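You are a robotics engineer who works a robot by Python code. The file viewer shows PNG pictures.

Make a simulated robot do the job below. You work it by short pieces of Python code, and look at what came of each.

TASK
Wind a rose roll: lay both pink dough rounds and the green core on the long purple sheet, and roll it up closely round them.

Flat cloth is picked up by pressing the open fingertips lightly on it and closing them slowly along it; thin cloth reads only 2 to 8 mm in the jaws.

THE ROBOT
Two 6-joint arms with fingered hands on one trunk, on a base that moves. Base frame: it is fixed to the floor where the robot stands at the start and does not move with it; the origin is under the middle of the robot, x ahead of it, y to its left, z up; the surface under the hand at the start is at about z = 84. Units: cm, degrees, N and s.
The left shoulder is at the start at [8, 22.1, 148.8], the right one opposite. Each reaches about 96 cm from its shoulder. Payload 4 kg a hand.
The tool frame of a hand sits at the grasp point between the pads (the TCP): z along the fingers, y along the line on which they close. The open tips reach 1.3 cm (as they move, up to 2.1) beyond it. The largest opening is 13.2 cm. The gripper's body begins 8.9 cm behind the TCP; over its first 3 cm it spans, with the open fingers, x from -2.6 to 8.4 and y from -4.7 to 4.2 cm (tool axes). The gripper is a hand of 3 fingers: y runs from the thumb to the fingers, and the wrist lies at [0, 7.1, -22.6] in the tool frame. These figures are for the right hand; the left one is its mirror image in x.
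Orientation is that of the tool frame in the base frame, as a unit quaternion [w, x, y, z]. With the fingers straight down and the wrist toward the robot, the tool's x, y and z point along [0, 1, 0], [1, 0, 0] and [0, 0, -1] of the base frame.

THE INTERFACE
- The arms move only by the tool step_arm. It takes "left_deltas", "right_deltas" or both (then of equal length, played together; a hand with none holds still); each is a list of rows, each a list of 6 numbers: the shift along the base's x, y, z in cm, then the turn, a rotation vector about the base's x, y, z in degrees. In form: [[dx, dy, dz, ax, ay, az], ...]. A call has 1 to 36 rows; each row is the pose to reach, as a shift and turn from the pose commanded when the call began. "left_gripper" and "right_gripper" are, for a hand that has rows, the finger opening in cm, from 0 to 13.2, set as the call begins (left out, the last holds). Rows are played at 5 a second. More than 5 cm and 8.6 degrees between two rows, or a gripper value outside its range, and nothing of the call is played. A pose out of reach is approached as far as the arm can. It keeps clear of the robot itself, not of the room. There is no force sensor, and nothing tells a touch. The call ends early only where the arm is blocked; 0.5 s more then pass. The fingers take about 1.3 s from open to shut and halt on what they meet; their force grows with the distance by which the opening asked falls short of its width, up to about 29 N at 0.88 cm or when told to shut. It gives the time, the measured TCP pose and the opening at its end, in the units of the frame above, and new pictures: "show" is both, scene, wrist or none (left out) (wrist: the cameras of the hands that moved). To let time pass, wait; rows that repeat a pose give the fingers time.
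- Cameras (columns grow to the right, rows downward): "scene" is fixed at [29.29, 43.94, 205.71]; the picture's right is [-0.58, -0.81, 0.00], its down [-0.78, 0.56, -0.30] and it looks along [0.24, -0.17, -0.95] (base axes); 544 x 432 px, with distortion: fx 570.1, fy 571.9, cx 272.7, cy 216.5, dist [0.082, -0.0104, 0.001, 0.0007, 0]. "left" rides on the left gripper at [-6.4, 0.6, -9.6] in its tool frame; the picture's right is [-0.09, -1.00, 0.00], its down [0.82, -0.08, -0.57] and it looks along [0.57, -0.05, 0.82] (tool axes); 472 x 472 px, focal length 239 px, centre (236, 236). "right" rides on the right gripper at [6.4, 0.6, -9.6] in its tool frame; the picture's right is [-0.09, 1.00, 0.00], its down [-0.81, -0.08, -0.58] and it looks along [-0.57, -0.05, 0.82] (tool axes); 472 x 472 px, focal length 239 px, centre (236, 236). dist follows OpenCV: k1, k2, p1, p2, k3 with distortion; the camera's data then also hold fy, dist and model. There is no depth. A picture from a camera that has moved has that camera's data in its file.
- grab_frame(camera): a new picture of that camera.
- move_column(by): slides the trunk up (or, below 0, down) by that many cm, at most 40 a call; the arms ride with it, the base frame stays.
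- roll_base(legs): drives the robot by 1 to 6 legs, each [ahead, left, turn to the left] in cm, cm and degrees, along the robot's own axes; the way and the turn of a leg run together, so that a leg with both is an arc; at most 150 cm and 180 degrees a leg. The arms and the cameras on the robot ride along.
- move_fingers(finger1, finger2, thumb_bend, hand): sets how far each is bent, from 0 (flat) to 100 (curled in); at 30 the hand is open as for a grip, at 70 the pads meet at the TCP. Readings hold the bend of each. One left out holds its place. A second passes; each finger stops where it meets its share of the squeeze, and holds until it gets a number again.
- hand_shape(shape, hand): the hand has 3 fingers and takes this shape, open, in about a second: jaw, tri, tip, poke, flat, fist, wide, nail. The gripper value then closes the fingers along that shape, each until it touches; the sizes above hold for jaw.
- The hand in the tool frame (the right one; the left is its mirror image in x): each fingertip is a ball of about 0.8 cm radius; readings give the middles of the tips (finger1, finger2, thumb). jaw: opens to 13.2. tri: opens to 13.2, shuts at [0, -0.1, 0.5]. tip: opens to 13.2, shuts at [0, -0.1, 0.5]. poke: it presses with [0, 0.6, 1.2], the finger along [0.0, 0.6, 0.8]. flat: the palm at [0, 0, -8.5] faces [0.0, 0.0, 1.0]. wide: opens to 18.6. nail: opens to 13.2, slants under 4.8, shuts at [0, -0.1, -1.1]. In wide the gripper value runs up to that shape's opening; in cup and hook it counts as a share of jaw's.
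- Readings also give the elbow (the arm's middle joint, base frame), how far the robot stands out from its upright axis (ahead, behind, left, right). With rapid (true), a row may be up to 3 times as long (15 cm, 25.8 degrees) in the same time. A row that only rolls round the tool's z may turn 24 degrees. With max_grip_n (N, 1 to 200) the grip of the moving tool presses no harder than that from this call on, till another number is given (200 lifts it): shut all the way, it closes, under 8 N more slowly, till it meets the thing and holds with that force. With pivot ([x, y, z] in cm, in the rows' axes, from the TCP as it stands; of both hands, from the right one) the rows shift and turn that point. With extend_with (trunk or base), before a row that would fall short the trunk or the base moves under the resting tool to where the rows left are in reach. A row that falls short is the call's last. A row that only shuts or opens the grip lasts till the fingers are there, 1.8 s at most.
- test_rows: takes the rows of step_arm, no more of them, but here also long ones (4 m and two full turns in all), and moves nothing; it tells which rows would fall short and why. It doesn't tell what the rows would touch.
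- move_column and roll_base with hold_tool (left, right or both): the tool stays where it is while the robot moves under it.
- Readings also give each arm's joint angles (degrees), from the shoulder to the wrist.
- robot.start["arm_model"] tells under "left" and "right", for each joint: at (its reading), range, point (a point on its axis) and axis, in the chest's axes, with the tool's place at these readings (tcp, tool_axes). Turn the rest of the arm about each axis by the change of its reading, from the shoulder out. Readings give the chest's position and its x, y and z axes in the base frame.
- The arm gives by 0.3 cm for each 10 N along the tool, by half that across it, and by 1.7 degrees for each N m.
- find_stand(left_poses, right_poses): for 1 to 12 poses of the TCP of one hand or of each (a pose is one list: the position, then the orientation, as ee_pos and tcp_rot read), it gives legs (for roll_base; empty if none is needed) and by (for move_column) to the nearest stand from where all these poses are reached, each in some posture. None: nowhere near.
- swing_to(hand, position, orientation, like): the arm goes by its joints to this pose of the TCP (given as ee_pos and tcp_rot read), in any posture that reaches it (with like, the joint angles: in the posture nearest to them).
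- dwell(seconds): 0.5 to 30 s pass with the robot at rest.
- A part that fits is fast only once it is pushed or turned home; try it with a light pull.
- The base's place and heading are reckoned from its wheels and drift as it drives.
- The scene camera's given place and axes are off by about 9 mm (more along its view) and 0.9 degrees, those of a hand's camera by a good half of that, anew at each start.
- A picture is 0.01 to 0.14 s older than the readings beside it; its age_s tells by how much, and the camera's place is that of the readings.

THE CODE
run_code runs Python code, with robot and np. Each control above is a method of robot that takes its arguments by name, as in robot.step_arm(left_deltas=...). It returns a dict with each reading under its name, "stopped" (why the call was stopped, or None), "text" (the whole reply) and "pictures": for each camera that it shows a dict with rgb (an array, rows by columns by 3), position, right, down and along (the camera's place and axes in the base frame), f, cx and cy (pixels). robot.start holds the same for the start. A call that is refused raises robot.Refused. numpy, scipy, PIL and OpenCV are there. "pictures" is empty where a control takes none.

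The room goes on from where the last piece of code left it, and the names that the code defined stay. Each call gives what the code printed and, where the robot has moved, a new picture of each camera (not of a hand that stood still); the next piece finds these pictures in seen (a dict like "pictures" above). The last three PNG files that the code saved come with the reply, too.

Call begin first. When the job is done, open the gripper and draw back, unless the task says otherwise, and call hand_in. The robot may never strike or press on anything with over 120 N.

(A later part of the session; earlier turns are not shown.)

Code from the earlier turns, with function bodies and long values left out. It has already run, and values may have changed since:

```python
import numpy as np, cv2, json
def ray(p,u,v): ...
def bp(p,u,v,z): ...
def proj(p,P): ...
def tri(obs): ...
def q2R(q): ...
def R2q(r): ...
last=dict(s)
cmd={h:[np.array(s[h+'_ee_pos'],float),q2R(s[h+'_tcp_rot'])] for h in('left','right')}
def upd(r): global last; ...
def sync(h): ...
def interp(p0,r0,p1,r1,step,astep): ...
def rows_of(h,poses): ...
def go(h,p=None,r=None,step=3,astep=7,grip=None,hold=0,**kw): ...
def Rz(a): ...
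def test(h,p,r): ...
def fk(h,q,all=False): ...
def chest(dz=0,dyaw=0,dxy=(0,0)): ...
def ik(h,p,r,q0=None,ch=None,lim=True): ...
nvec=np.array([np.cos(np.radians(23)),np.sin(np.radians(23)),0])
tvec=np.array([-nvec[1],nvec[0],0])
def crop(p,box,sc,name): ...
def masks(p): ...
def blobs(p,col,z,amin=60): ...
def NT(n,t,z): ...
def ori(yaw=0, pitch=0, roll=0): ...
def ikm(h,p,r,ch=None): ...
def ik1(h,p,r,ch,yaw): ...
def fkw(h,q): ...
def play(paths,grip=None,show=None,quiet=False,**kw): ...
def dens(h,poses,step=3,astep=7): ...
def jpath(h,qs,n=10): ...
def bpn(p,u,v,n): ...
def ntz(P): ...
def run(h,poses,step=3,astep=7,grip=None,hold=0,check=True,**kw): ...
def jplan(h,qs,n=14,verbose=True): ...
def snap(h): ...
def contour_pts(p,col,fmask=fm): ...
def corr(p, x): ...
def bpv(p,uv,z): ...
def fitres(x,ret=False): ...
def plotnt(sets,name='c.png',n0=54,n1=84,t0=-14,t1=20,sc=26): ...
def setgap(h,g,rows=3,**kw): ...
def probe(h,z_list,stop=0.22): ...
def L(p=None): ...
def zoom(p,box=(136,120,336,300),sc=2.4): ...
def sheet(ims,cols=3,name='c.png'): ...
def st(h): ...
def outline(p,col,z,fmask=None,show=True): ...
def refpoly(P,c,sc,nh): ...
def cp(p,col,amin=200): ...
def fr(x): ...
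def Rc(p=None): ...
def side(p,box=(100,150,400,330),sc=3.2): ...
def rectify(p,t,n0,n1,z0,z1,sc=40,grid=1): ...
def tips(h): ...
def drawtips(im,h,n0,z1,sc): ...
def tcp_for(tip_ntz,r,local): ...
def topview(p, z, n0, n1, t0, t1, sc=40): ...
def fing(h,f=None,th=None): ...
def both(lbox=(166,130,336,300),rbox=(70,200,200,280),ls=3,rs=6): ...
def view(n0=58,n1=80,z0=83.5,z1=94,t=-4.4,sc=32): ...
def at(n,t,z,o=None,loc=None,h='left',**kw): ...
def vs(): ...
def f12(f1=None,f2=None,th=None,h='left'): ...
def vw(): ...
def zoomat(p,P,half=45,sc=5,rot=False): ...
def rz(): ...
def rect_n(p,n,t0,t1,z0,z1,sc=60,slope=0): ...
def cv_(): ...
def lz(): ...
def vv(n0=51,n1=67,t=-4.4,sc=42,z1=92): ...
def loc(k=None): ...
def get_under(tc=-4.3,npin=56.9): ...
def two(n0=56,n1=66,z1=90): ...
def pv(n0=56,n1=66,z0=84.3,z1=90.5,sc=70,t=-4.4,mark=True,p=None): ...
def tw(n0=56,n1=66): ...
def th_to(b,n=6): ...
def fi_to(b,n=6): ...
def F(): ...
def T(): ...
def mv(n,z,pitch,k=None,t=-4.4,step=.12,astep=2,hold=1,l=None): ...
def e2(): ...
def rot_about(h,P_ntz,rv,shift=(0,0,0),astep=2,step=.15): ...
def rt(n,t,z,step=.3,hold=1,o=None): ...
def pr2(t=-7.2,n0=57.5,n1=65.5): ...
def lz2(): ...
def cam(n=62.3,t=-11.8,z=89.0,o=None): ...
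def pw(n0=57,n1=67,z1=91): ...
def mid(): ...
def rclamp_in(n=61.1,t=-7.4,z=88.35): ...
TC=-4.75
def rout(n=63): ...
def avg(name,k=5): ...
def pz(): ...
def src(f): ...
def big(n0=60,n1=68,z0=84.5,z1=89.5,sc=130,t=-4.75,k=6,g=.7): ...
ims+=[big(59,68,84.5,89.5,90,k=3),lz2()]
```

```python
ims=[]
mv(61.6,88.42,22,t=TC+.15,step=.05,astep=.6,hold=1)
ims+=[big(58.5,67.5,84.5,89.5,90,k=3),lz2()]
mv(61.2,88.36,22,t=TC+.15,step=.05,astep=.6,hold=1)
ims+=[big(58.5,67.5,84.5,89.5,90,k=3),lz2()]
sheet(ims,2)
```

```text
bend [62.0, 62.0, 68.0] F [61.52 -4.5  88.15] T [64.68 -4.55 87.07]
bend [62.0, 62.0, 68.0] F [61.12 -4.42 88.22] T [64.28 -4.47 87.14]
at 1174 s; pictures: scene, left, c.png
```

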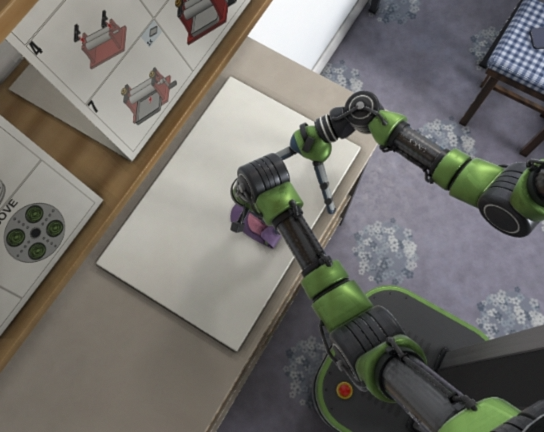

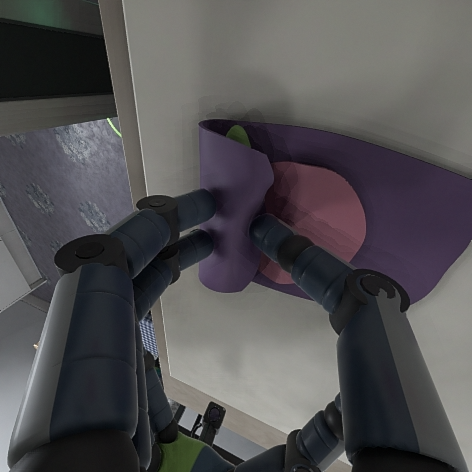

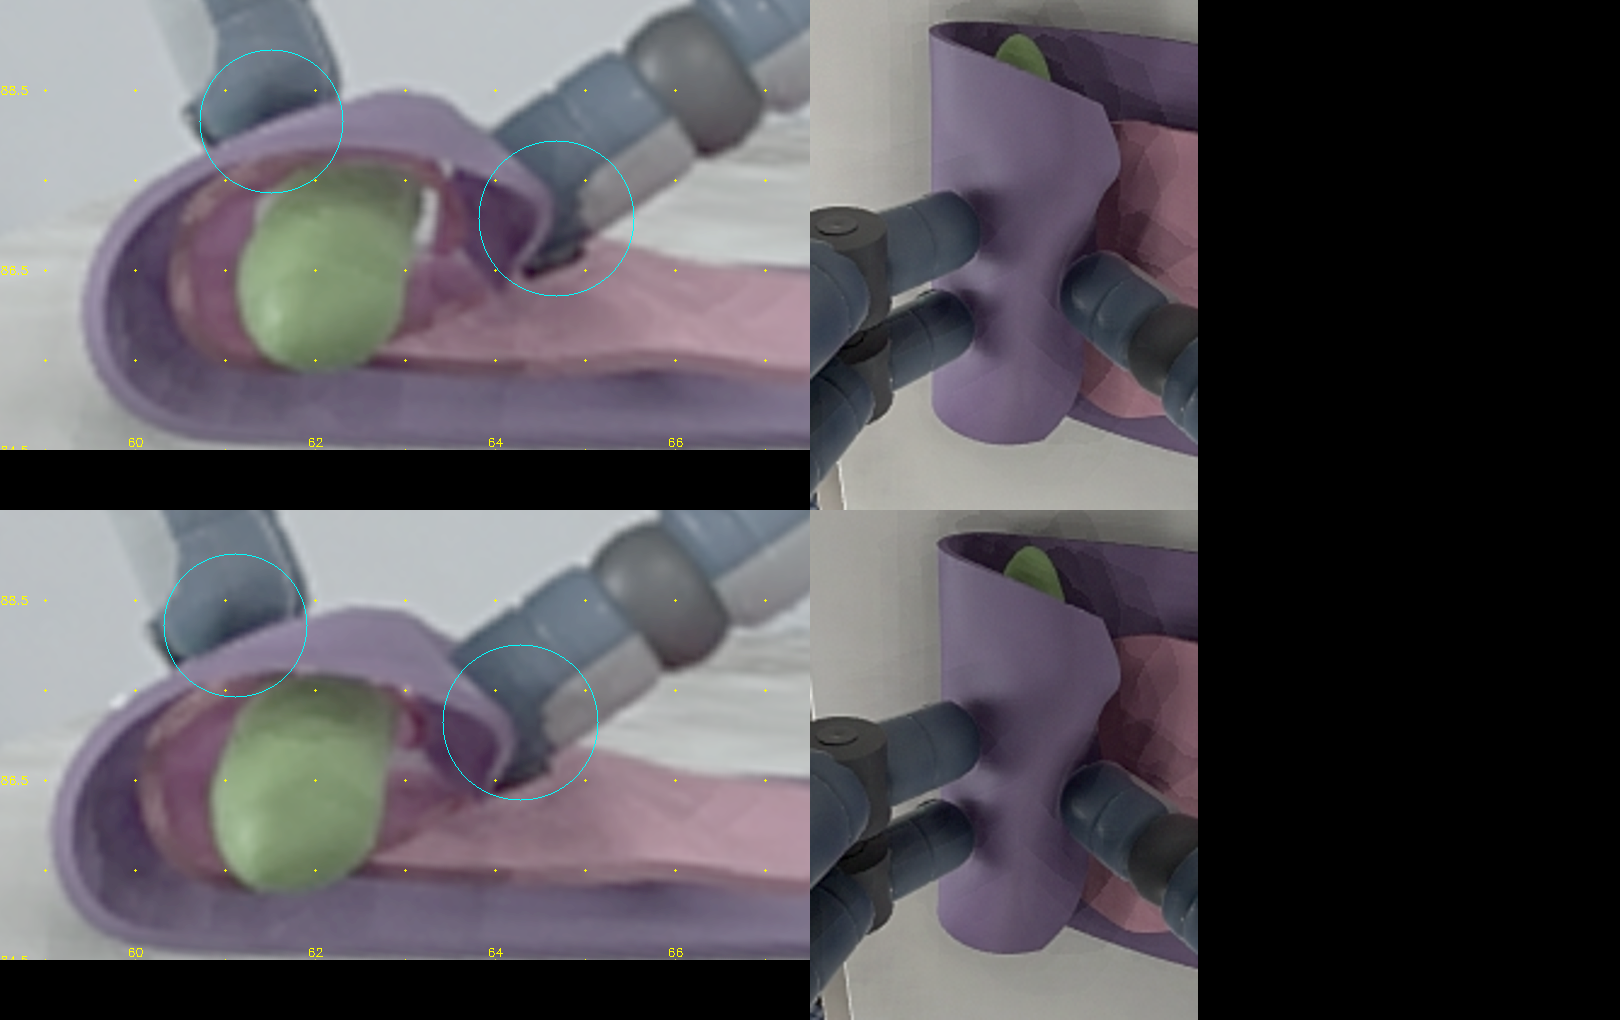

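```python
ims=[]
th_to(66)
mv(61.2,88.36,14,t=TC+.15,step=.05,astep=1,hold=1)
th_to(63)
ims+=[big(58.5,67.5,84.5,89.5,110,k=5),lz2()]
sheet(ims,2)
```

```text
[62.0, 62.0, 66.0] [[-1.24, 2.1, 0.56], [1.17, 2.07, 0.5], [-0.04, -1.61, 0.39]] [61.1  -3.22 88.19 61.13 -5.63 88.25 64.6  -4.45 86.98]
bend [62.0, 62.0, 66.0] F [61.03 -4.39 88.27] T [64.65 -4.41 87.51]
[62.0, 62.0, 64.0] [[-1.24, 2.1, 0.56], [1.17, 2.07, 0.5], [0.13, -1.95, 0.43]] [61.03 -3.2  88.26 61.06 -5.61 88.31 64.98 -4.6  87.4 ]
at 1184 s; pictures: scene, left, c.png
```

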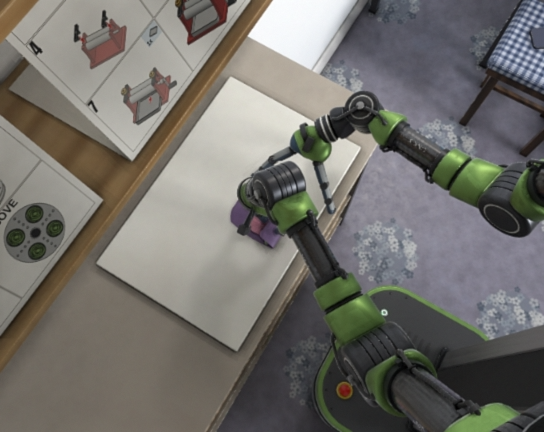

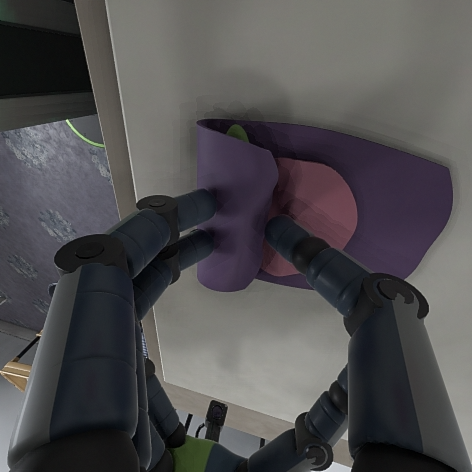

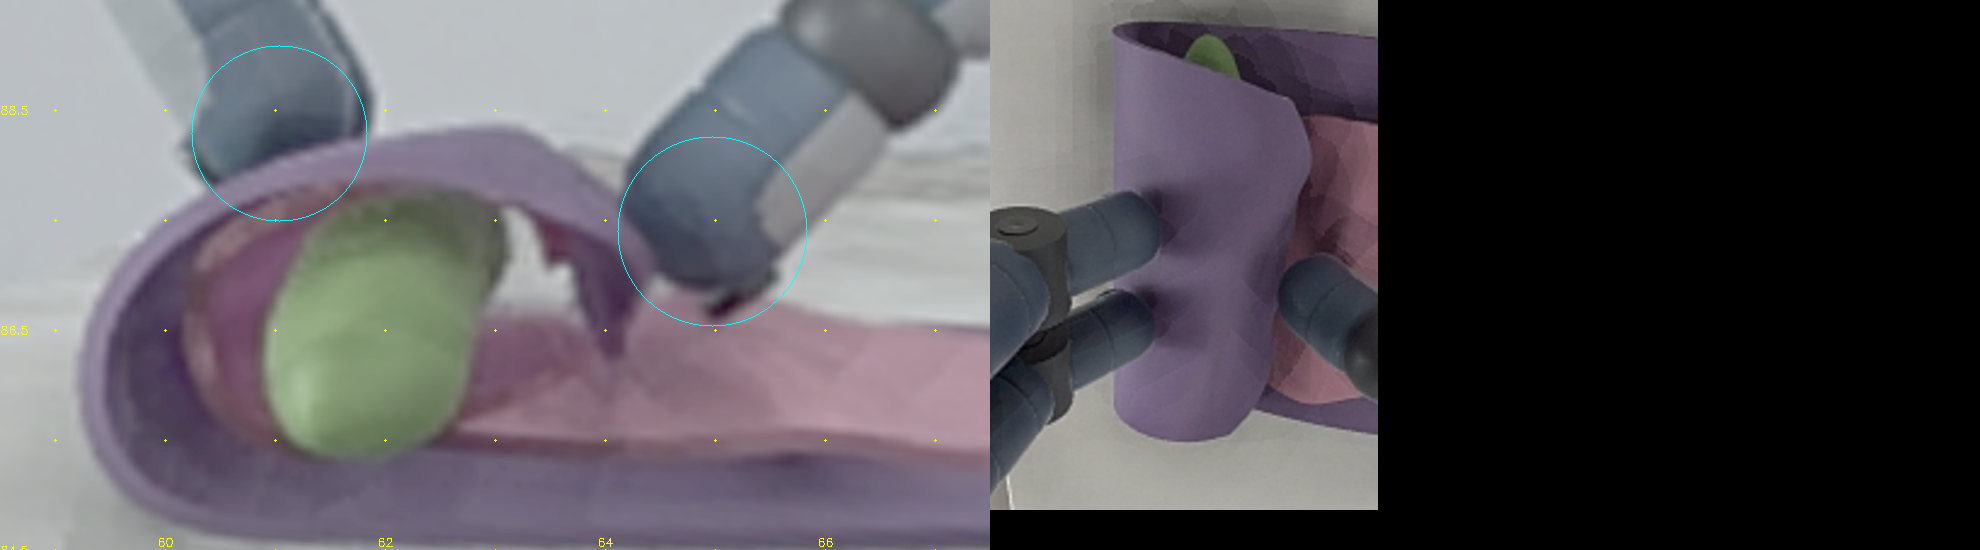

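```python
ims=[]
mv(61.15,88.36,8,t=TC+.15,step=.05,astep=1,hold=1)
f12(th=67); f12(th=69)
ims+=[big(58.5,67.5,84.5,89.5,90,k=3),lz2()]
f12(th=71)
ims+=[big(58.5,67.5,84.5,89.5,90,k=3),lz2()]
sheet(ims,2)
```

```text
bend [62.0, 62.0, 64.0] F [61.27 -4.42 88.12] T [65.27 -4.61 87.66]
[62.0, 62.0, 67.0] [61.25 -3.2  88.09 61.27 -5.61 88.14 64.82 -4.45 87.69]
[62.0, 62.0, 69.0] [61.25 -3.2  88.1  61.27 -5.61 88.15 64.42 -4.46 87.68]
[62.0, 62.0, 70.0] [61.25 -3.2  88.1  61.27 -5.61 88.15 64.18 -4.4  87.88]
at 1188 s; pictures: scene, left, c.png
```

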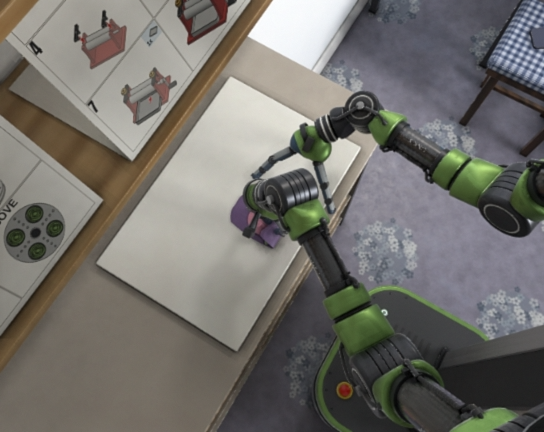

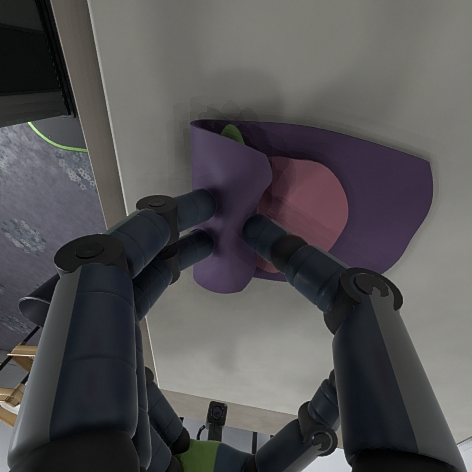

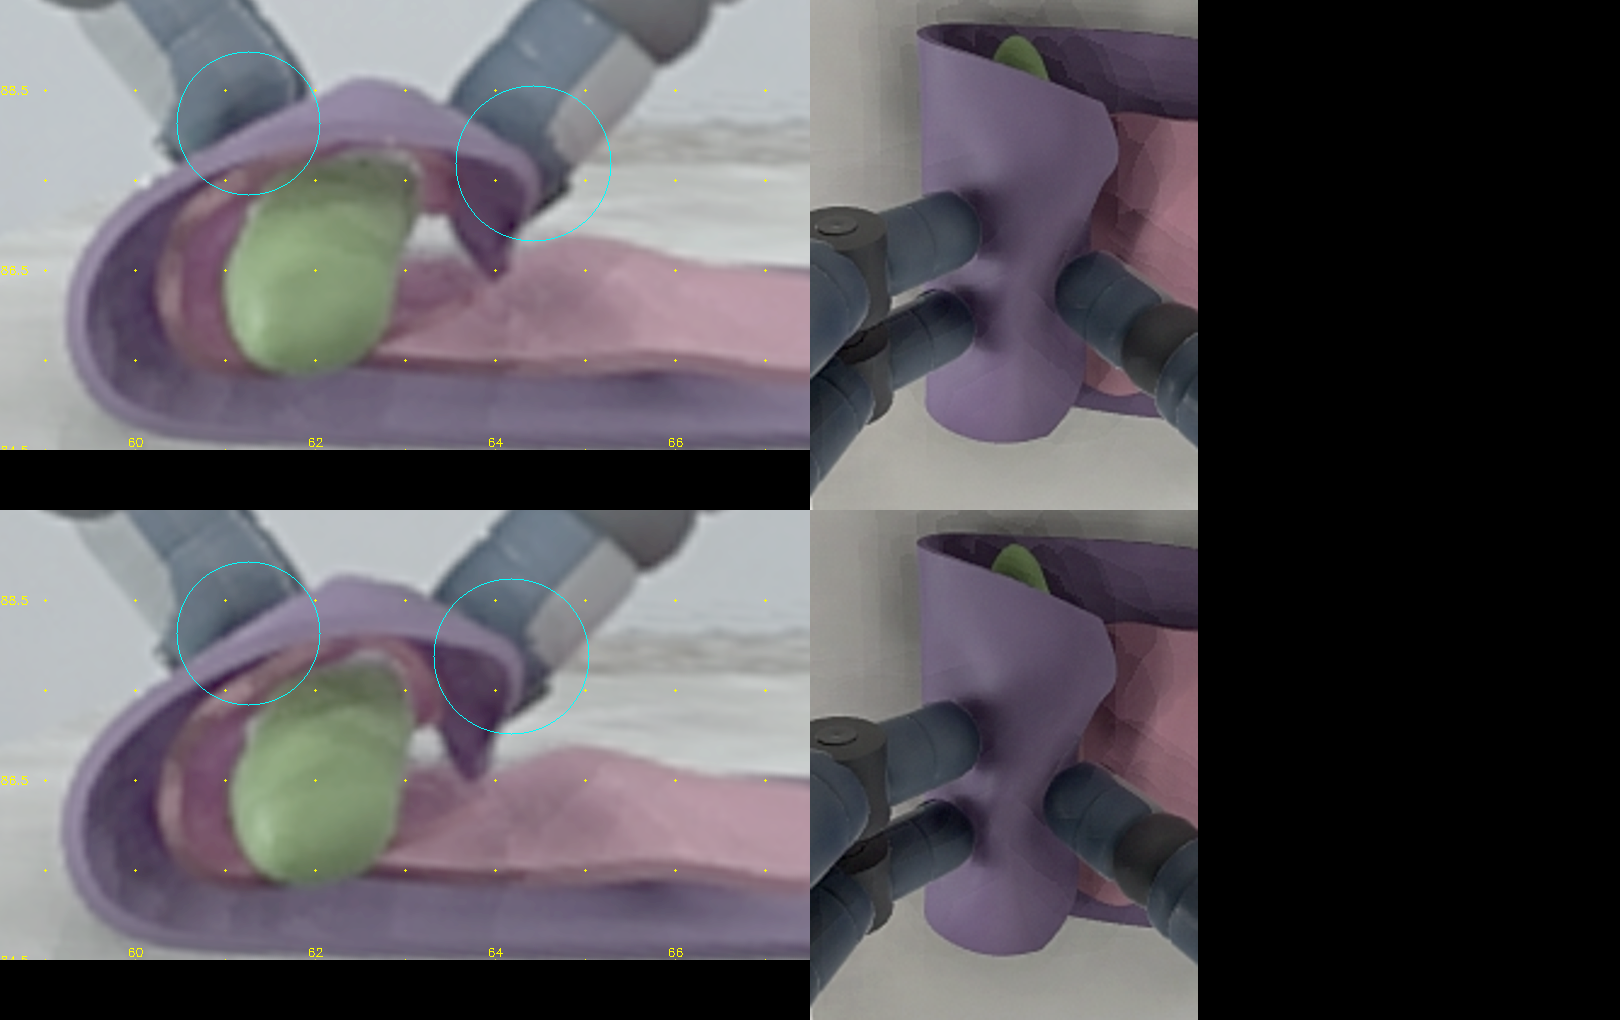

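```python
def strip(): return pv(57,75,84,89,45,t=-7,mark=False)
ims=[]; st=[strip()]
mv(60.65,88.36,9,t=TC+.15,step=.05,astep=1,hold=1)
ims+=[big(58,67,84.5,89.5,90,k=3),lz2()]; st+=[strip()]
mv(60.15,88.33,10,t=TC+.15,step=.05,astep=1,hold=1)
ims+=[big(58,67,84.5,89.5,90,k=3),lz2()]; st+=[strip()]
sheet(ims,2); sheet(st,1,'s.png')
```

```text
bend [62.0, 62.0, 71.0] F [60.77 -4.29 88.19] T [63.62 -4.3  87.91]
bend [62.0, 62.0, 71.0] F [60.03 -4.29 88.12] T [62.87 -4.29 87.8 ]
at 1193 s; pictures: scene, left, c.png, s.png
```

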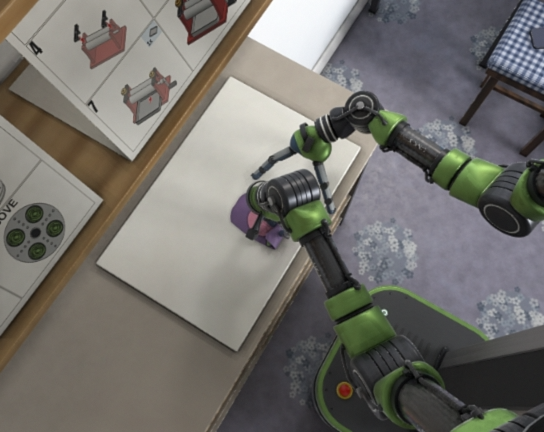

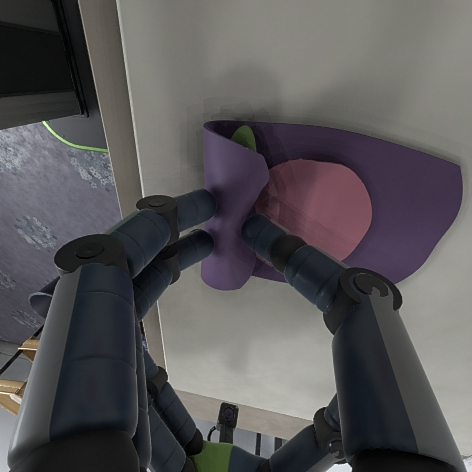

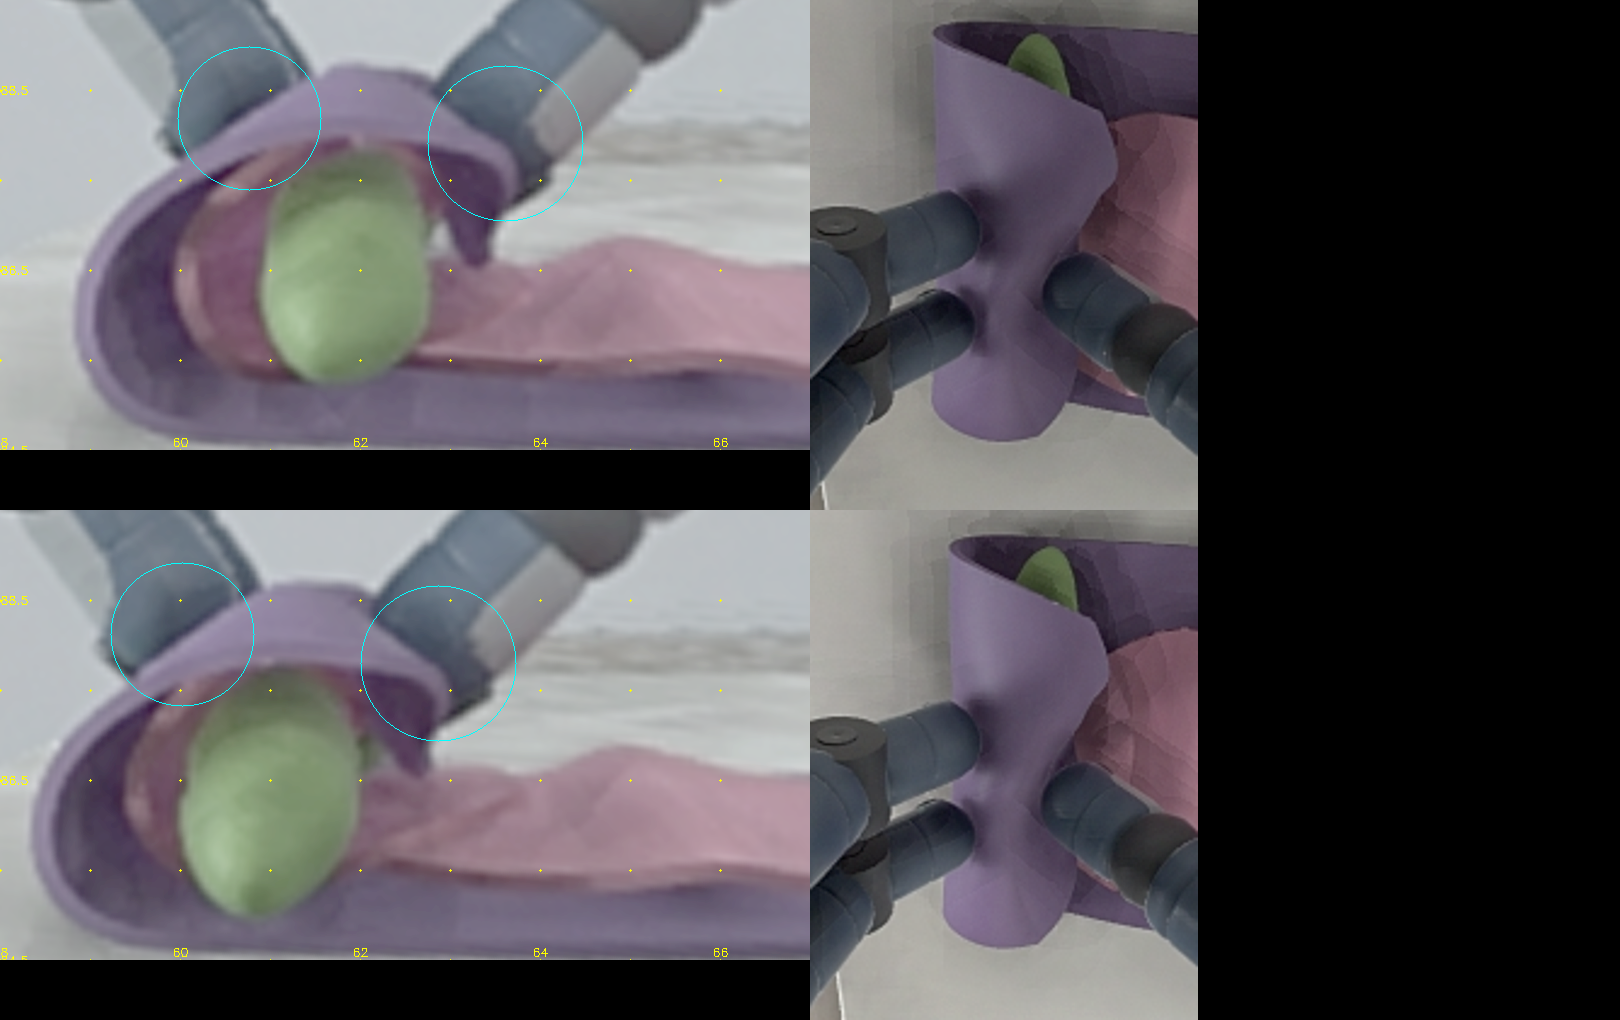

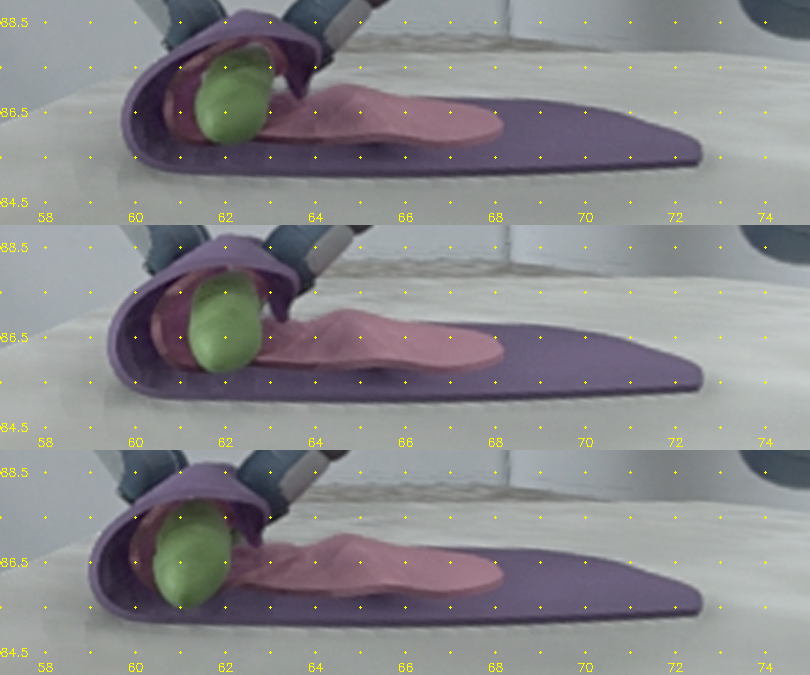

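```python
ims=[]
mv(59.7,88.3,11,t=TC+.15,step=.05,astep=1,hold=2)
cam(61.3)
ims+=[big(57,66,84.5,89.5,110,k=5),lz2()]
sheet(ims,2)
```

```text
bend [62.0, 62.0, 71.0] F [59.67 -4.56 88.12] T [62.5  -4.56 87.73]
cam [ 60.65 -21.87  88.83] [ 50.87 -13.5   88.76  50.92 -12.4   90.83  69.15 -11.74  89.06]
at 1197 s; pictures: scene, right, left, c.png
```

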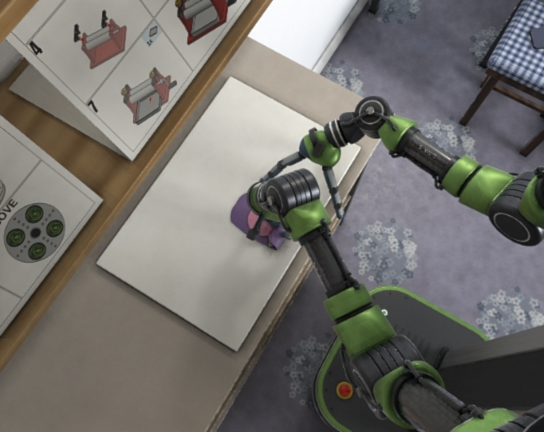

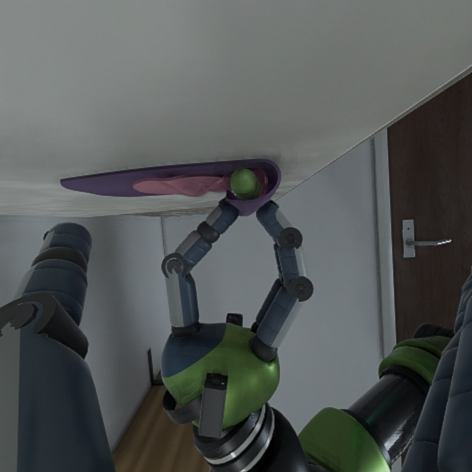

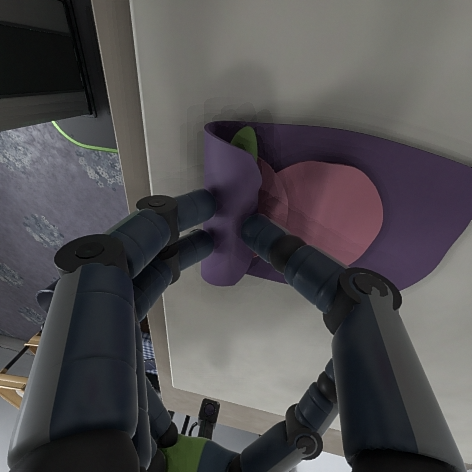

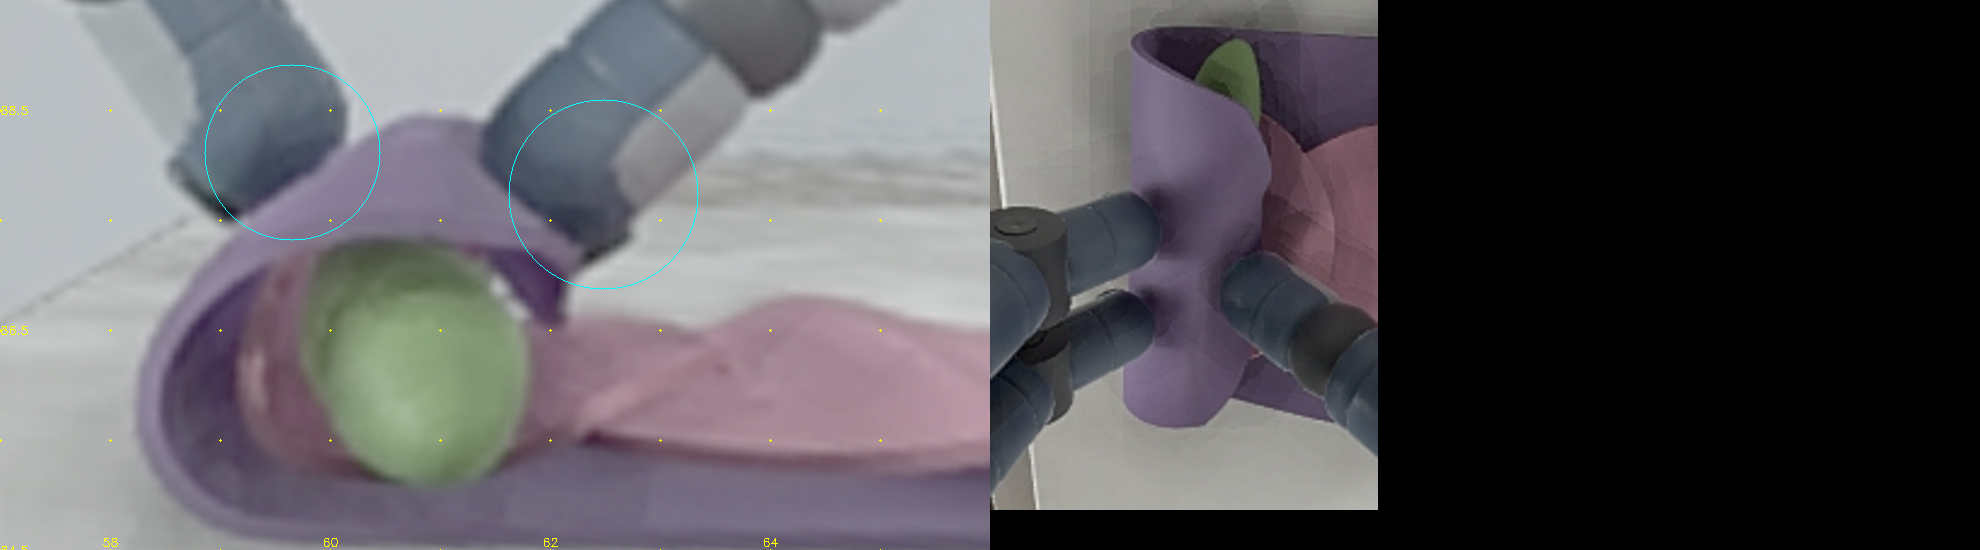

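```python
def cur_pitch():
    r=cmd['left'][1]; y=r.apply([0,1,0]); return np.degrees(np.arctan2(y[2],-(y@nvec)))
def Fc():
    p0,r0=cmd['left']; return ntz(p0+r0.apply(loc()))
print(cur_pitch(),Fc())
def rr(C,dpsi,dn=0,dz=0,astep=1,step=.05,hold=1):
    """rotate the left hand forward by dpsi about C=(n,z) (actual coords), and shift"""
    off=Fc()-F()
    rot_about('left',(C[0]+off[0],TC,C[1]+off[2]),tvec*dpsi,shift=(dn,0,dz),astep=astep,step=step)
    print('pitch',round(cur_pitch(),1),'F',F(),'T',T())
ims=[]
rr((60.7,86.7),10,dn=.05)
ims+=[big(57.5,66,84.5,89.5,100,k=3),lz2()]
rr((60.75,86.7),9,dn=.05)
ims+=[big(57.5,66,84.5,89.5,100,k=3),lz2()]
sheet(ims,2)
```

```text
10.999999999999995 [59.7 -4.6 88.3]
[60.02 -3.23 88.37 60.05 -5.64 88.41 62.76 -4.44 87.52]
pitch 21.0 F [60.03 -4.44 88.39] T [62.76 -4.44 87.52]
[60.29 -3.23 88.42 60.32 -5.64 88.47 62.94 -4.5  87.22]
pitch 30.0 F [60.3  -4.43 88.45] T [62.94 -4.5  87.22]
at 1201 s; pictures: scene, left, c.png
```

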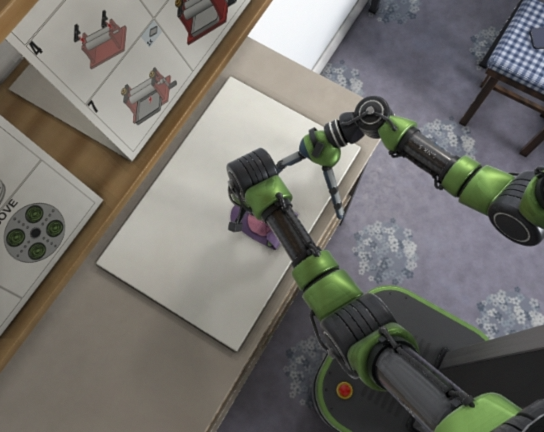

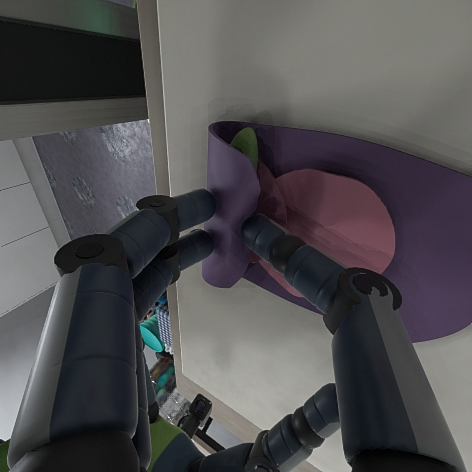

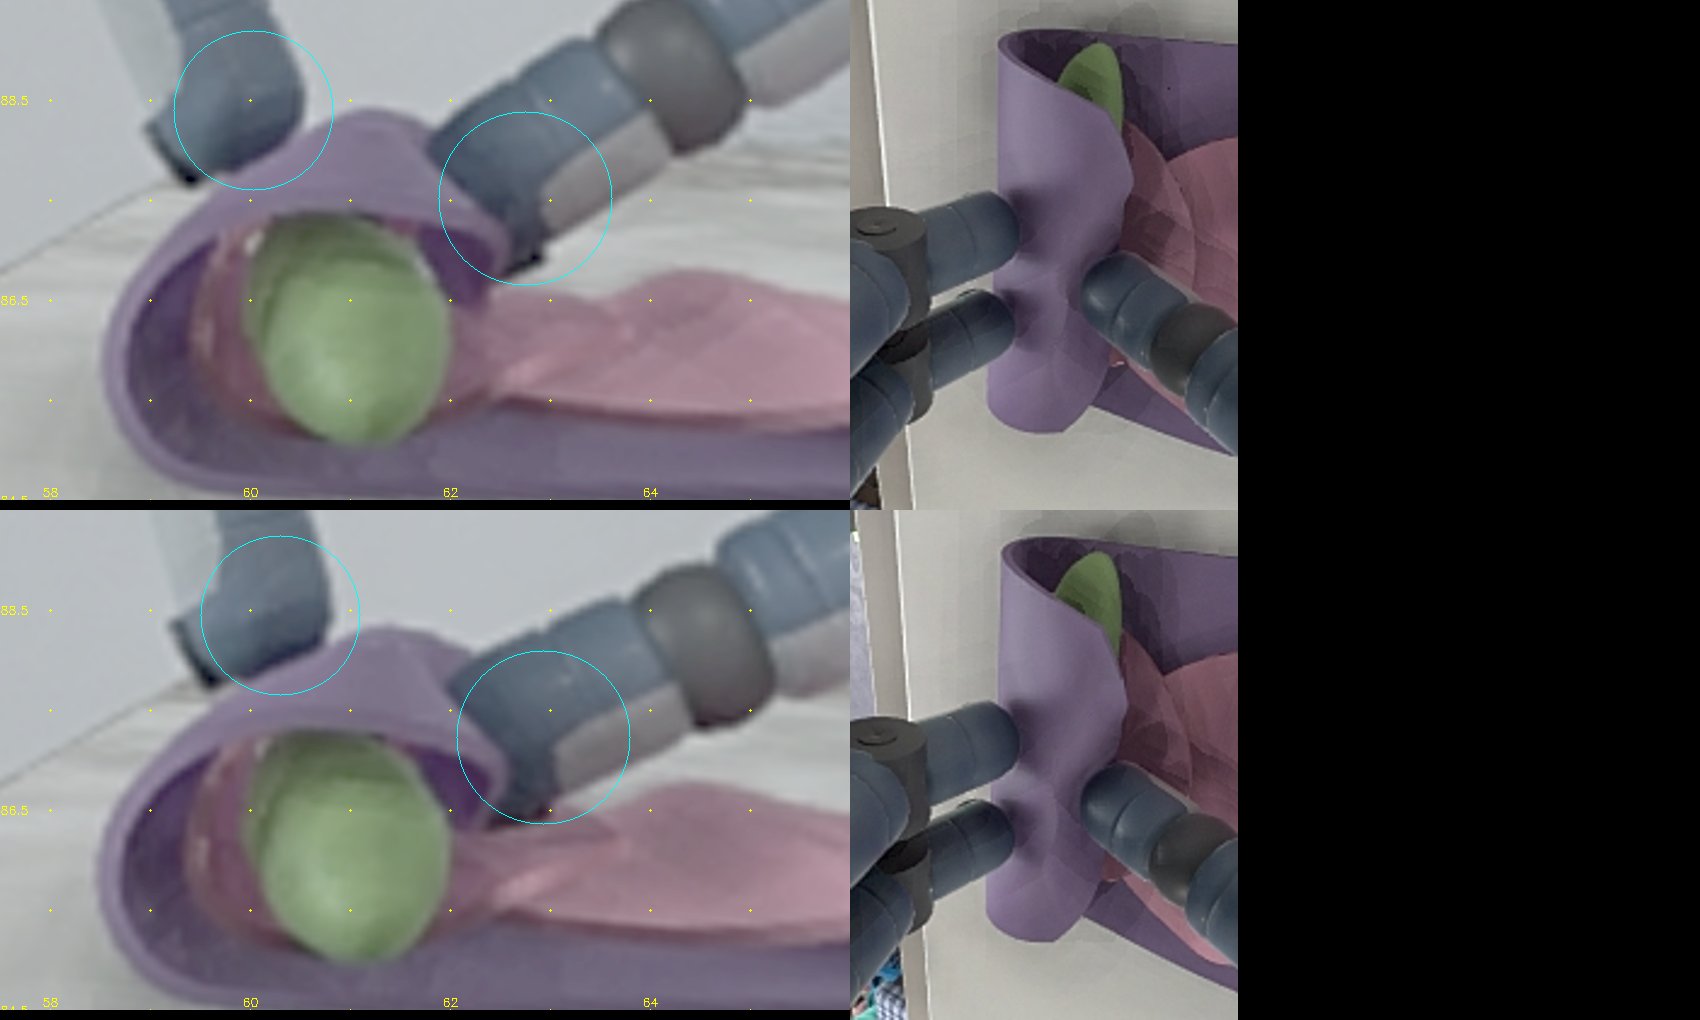

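```python
cam(63.2,-11.8,88.6)
sheet([big(58.5,65.5,85,89.2,170,k=8,g=.6)],1)
```

```text
cam [ 62.6  -21.99  88.51] [ 52.91 -13.5   88.2   52.95 -12.39  90.27  71.18 -11.74  88.5 ]
at 1203 s; pictures: scene, right, c.png
```

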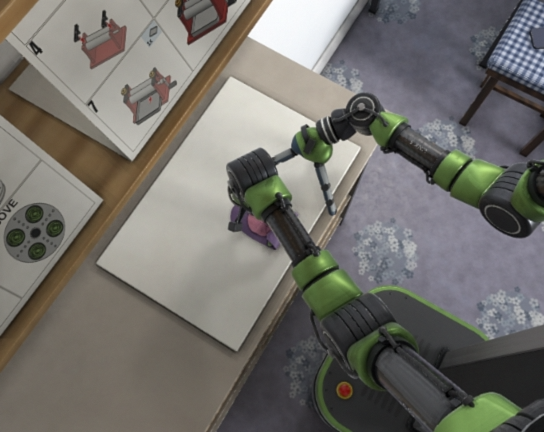

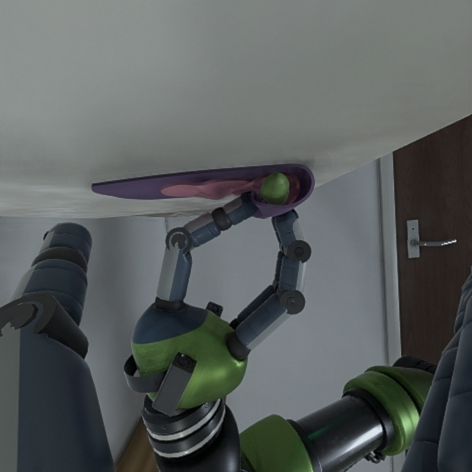

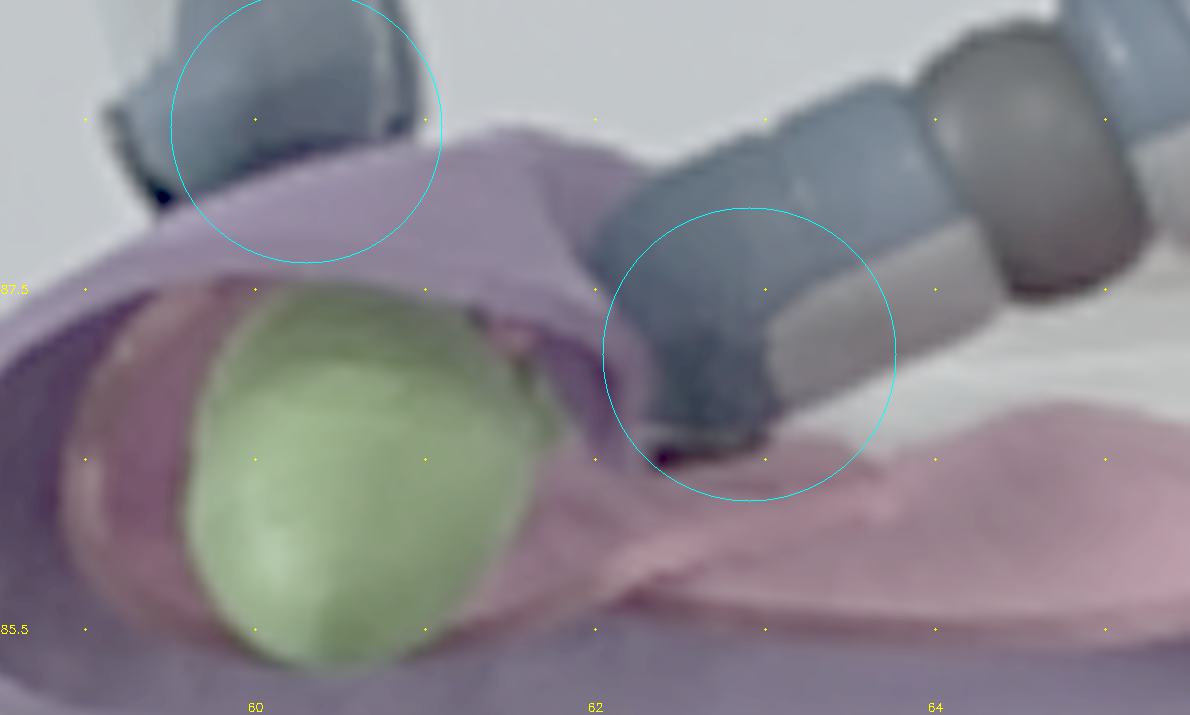

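```python
def bz(n0=58.5,n1=65.5,sc=115,k=4): return big(n0,n1,85,89.2,sc,k=k,g=.62)
f12(th=73); print(last['left_fingertips'])
ims=[bz()]
rr((60.8,86.7),7,dn=-.03)
ims+=[bz()]
sheet(ims+[lz2()],2)
```

```text
[62.0, 62.0, 73.0] [60.29 -3.23 88.42 60.32 -5.64 88.47 62.74 -4.44 87.45]
[[-1.24, 2.1, 0.56], [1.17, 2.07, 0.5], [-0.05, -0.53, 0.18]]
[60.59 -3.27 88.42 60.63 -5.68 88.46 62.91 -4.48 87.15]
pitch 37.0 F [60.61 -4.48 88.44] T [62.91 -4.48 87.15]
at 1205 s; pictures: scene, left, c.png
```

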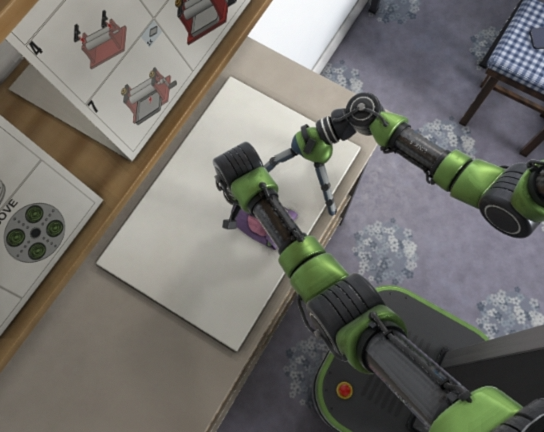

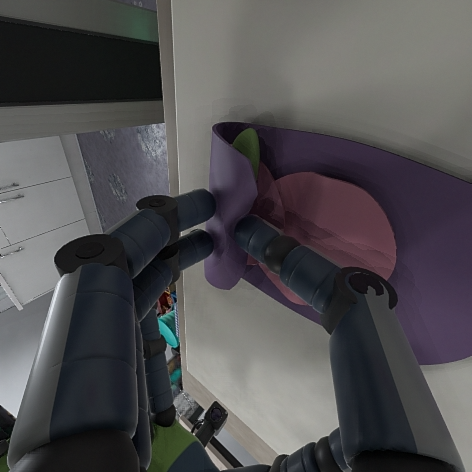

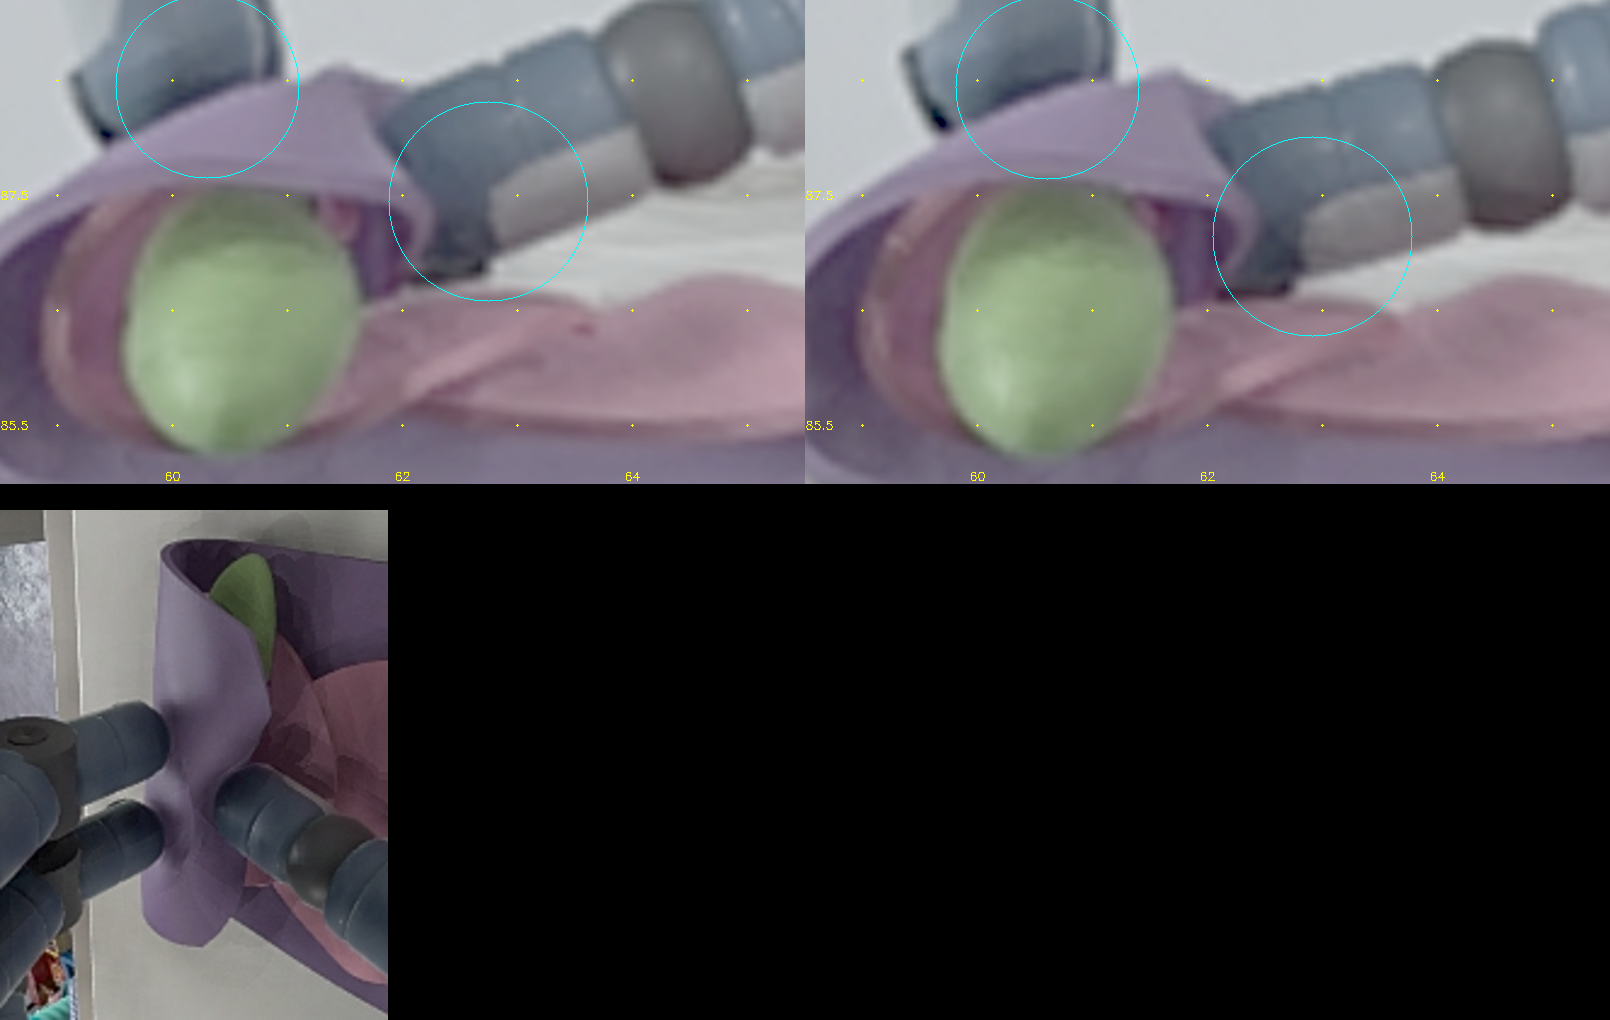

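```python
rr((60.85,86.7),7,dn=.08,dz=-.03)
ims=[bz(k=6),lz2()]
sheet(ims,2)
```

```text
[60.94 -3.2  88.46 60.98 -5.61 88.5  63.06 -4.42 86.98]
pitch 44.0 F [60.96 -4.41 88.48] T [63.06 -4.42 86.98]
at 1207 s; pictures: scene, left, c.png
```

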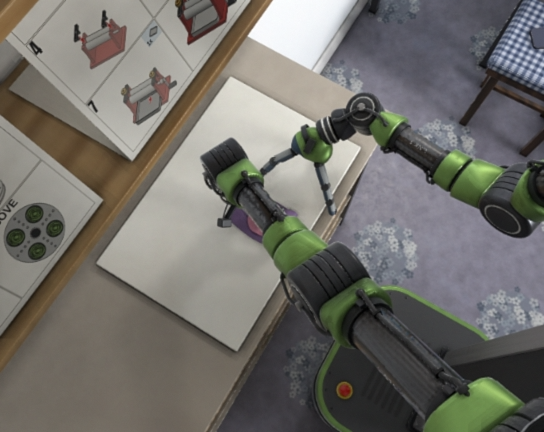

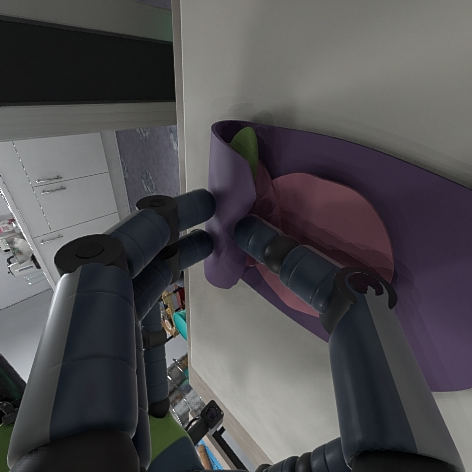

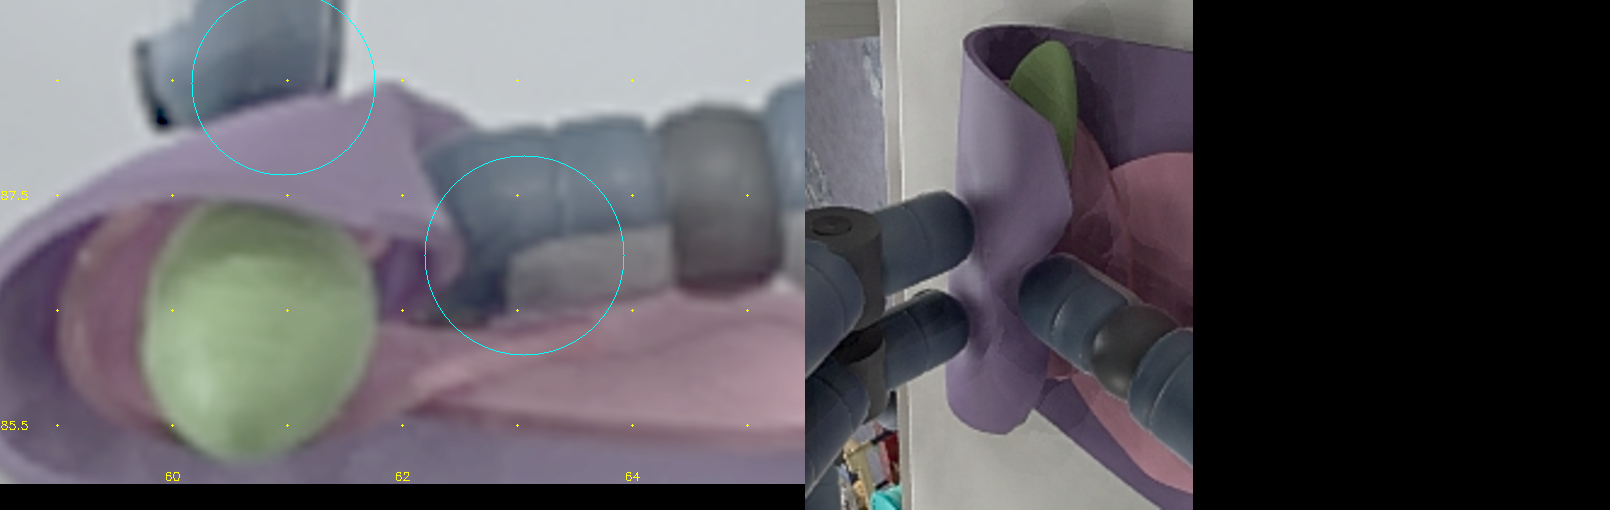

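```python
f12(63,63)
ims=[bz(k=4)]
rr((60.95,86.7),0,dn=.25,dz=.03)
ims+=[bz(k=4)]
rr((60.95,86.7),0,dn=.25,dz=.02)
ims+=[bz(k=4),lz2()]
sheet(ims,2)
```

```text
[62.0, 62.0, 73.0] [60.95 -3.21 88.47 60.92 -5.64 88.47 63.07 -4.42 86.99]
[60.94 -3.28 88.22 60.9  -5.73 88.33 63.06 -4.51 86.85]
pitch 44.0 F [60.92 -4.5  88.28] T [63.06 -4.51 86.85]
[61.31 -3.28 88.28 61.27 -5.73 88.39 63.42 -4.52 86.91]
pitch 44.0 F [61.29 -4.51 88.34] T [63.42 -4.52 86.91]
at 1212 s; pictures: scene, left, c.png
```

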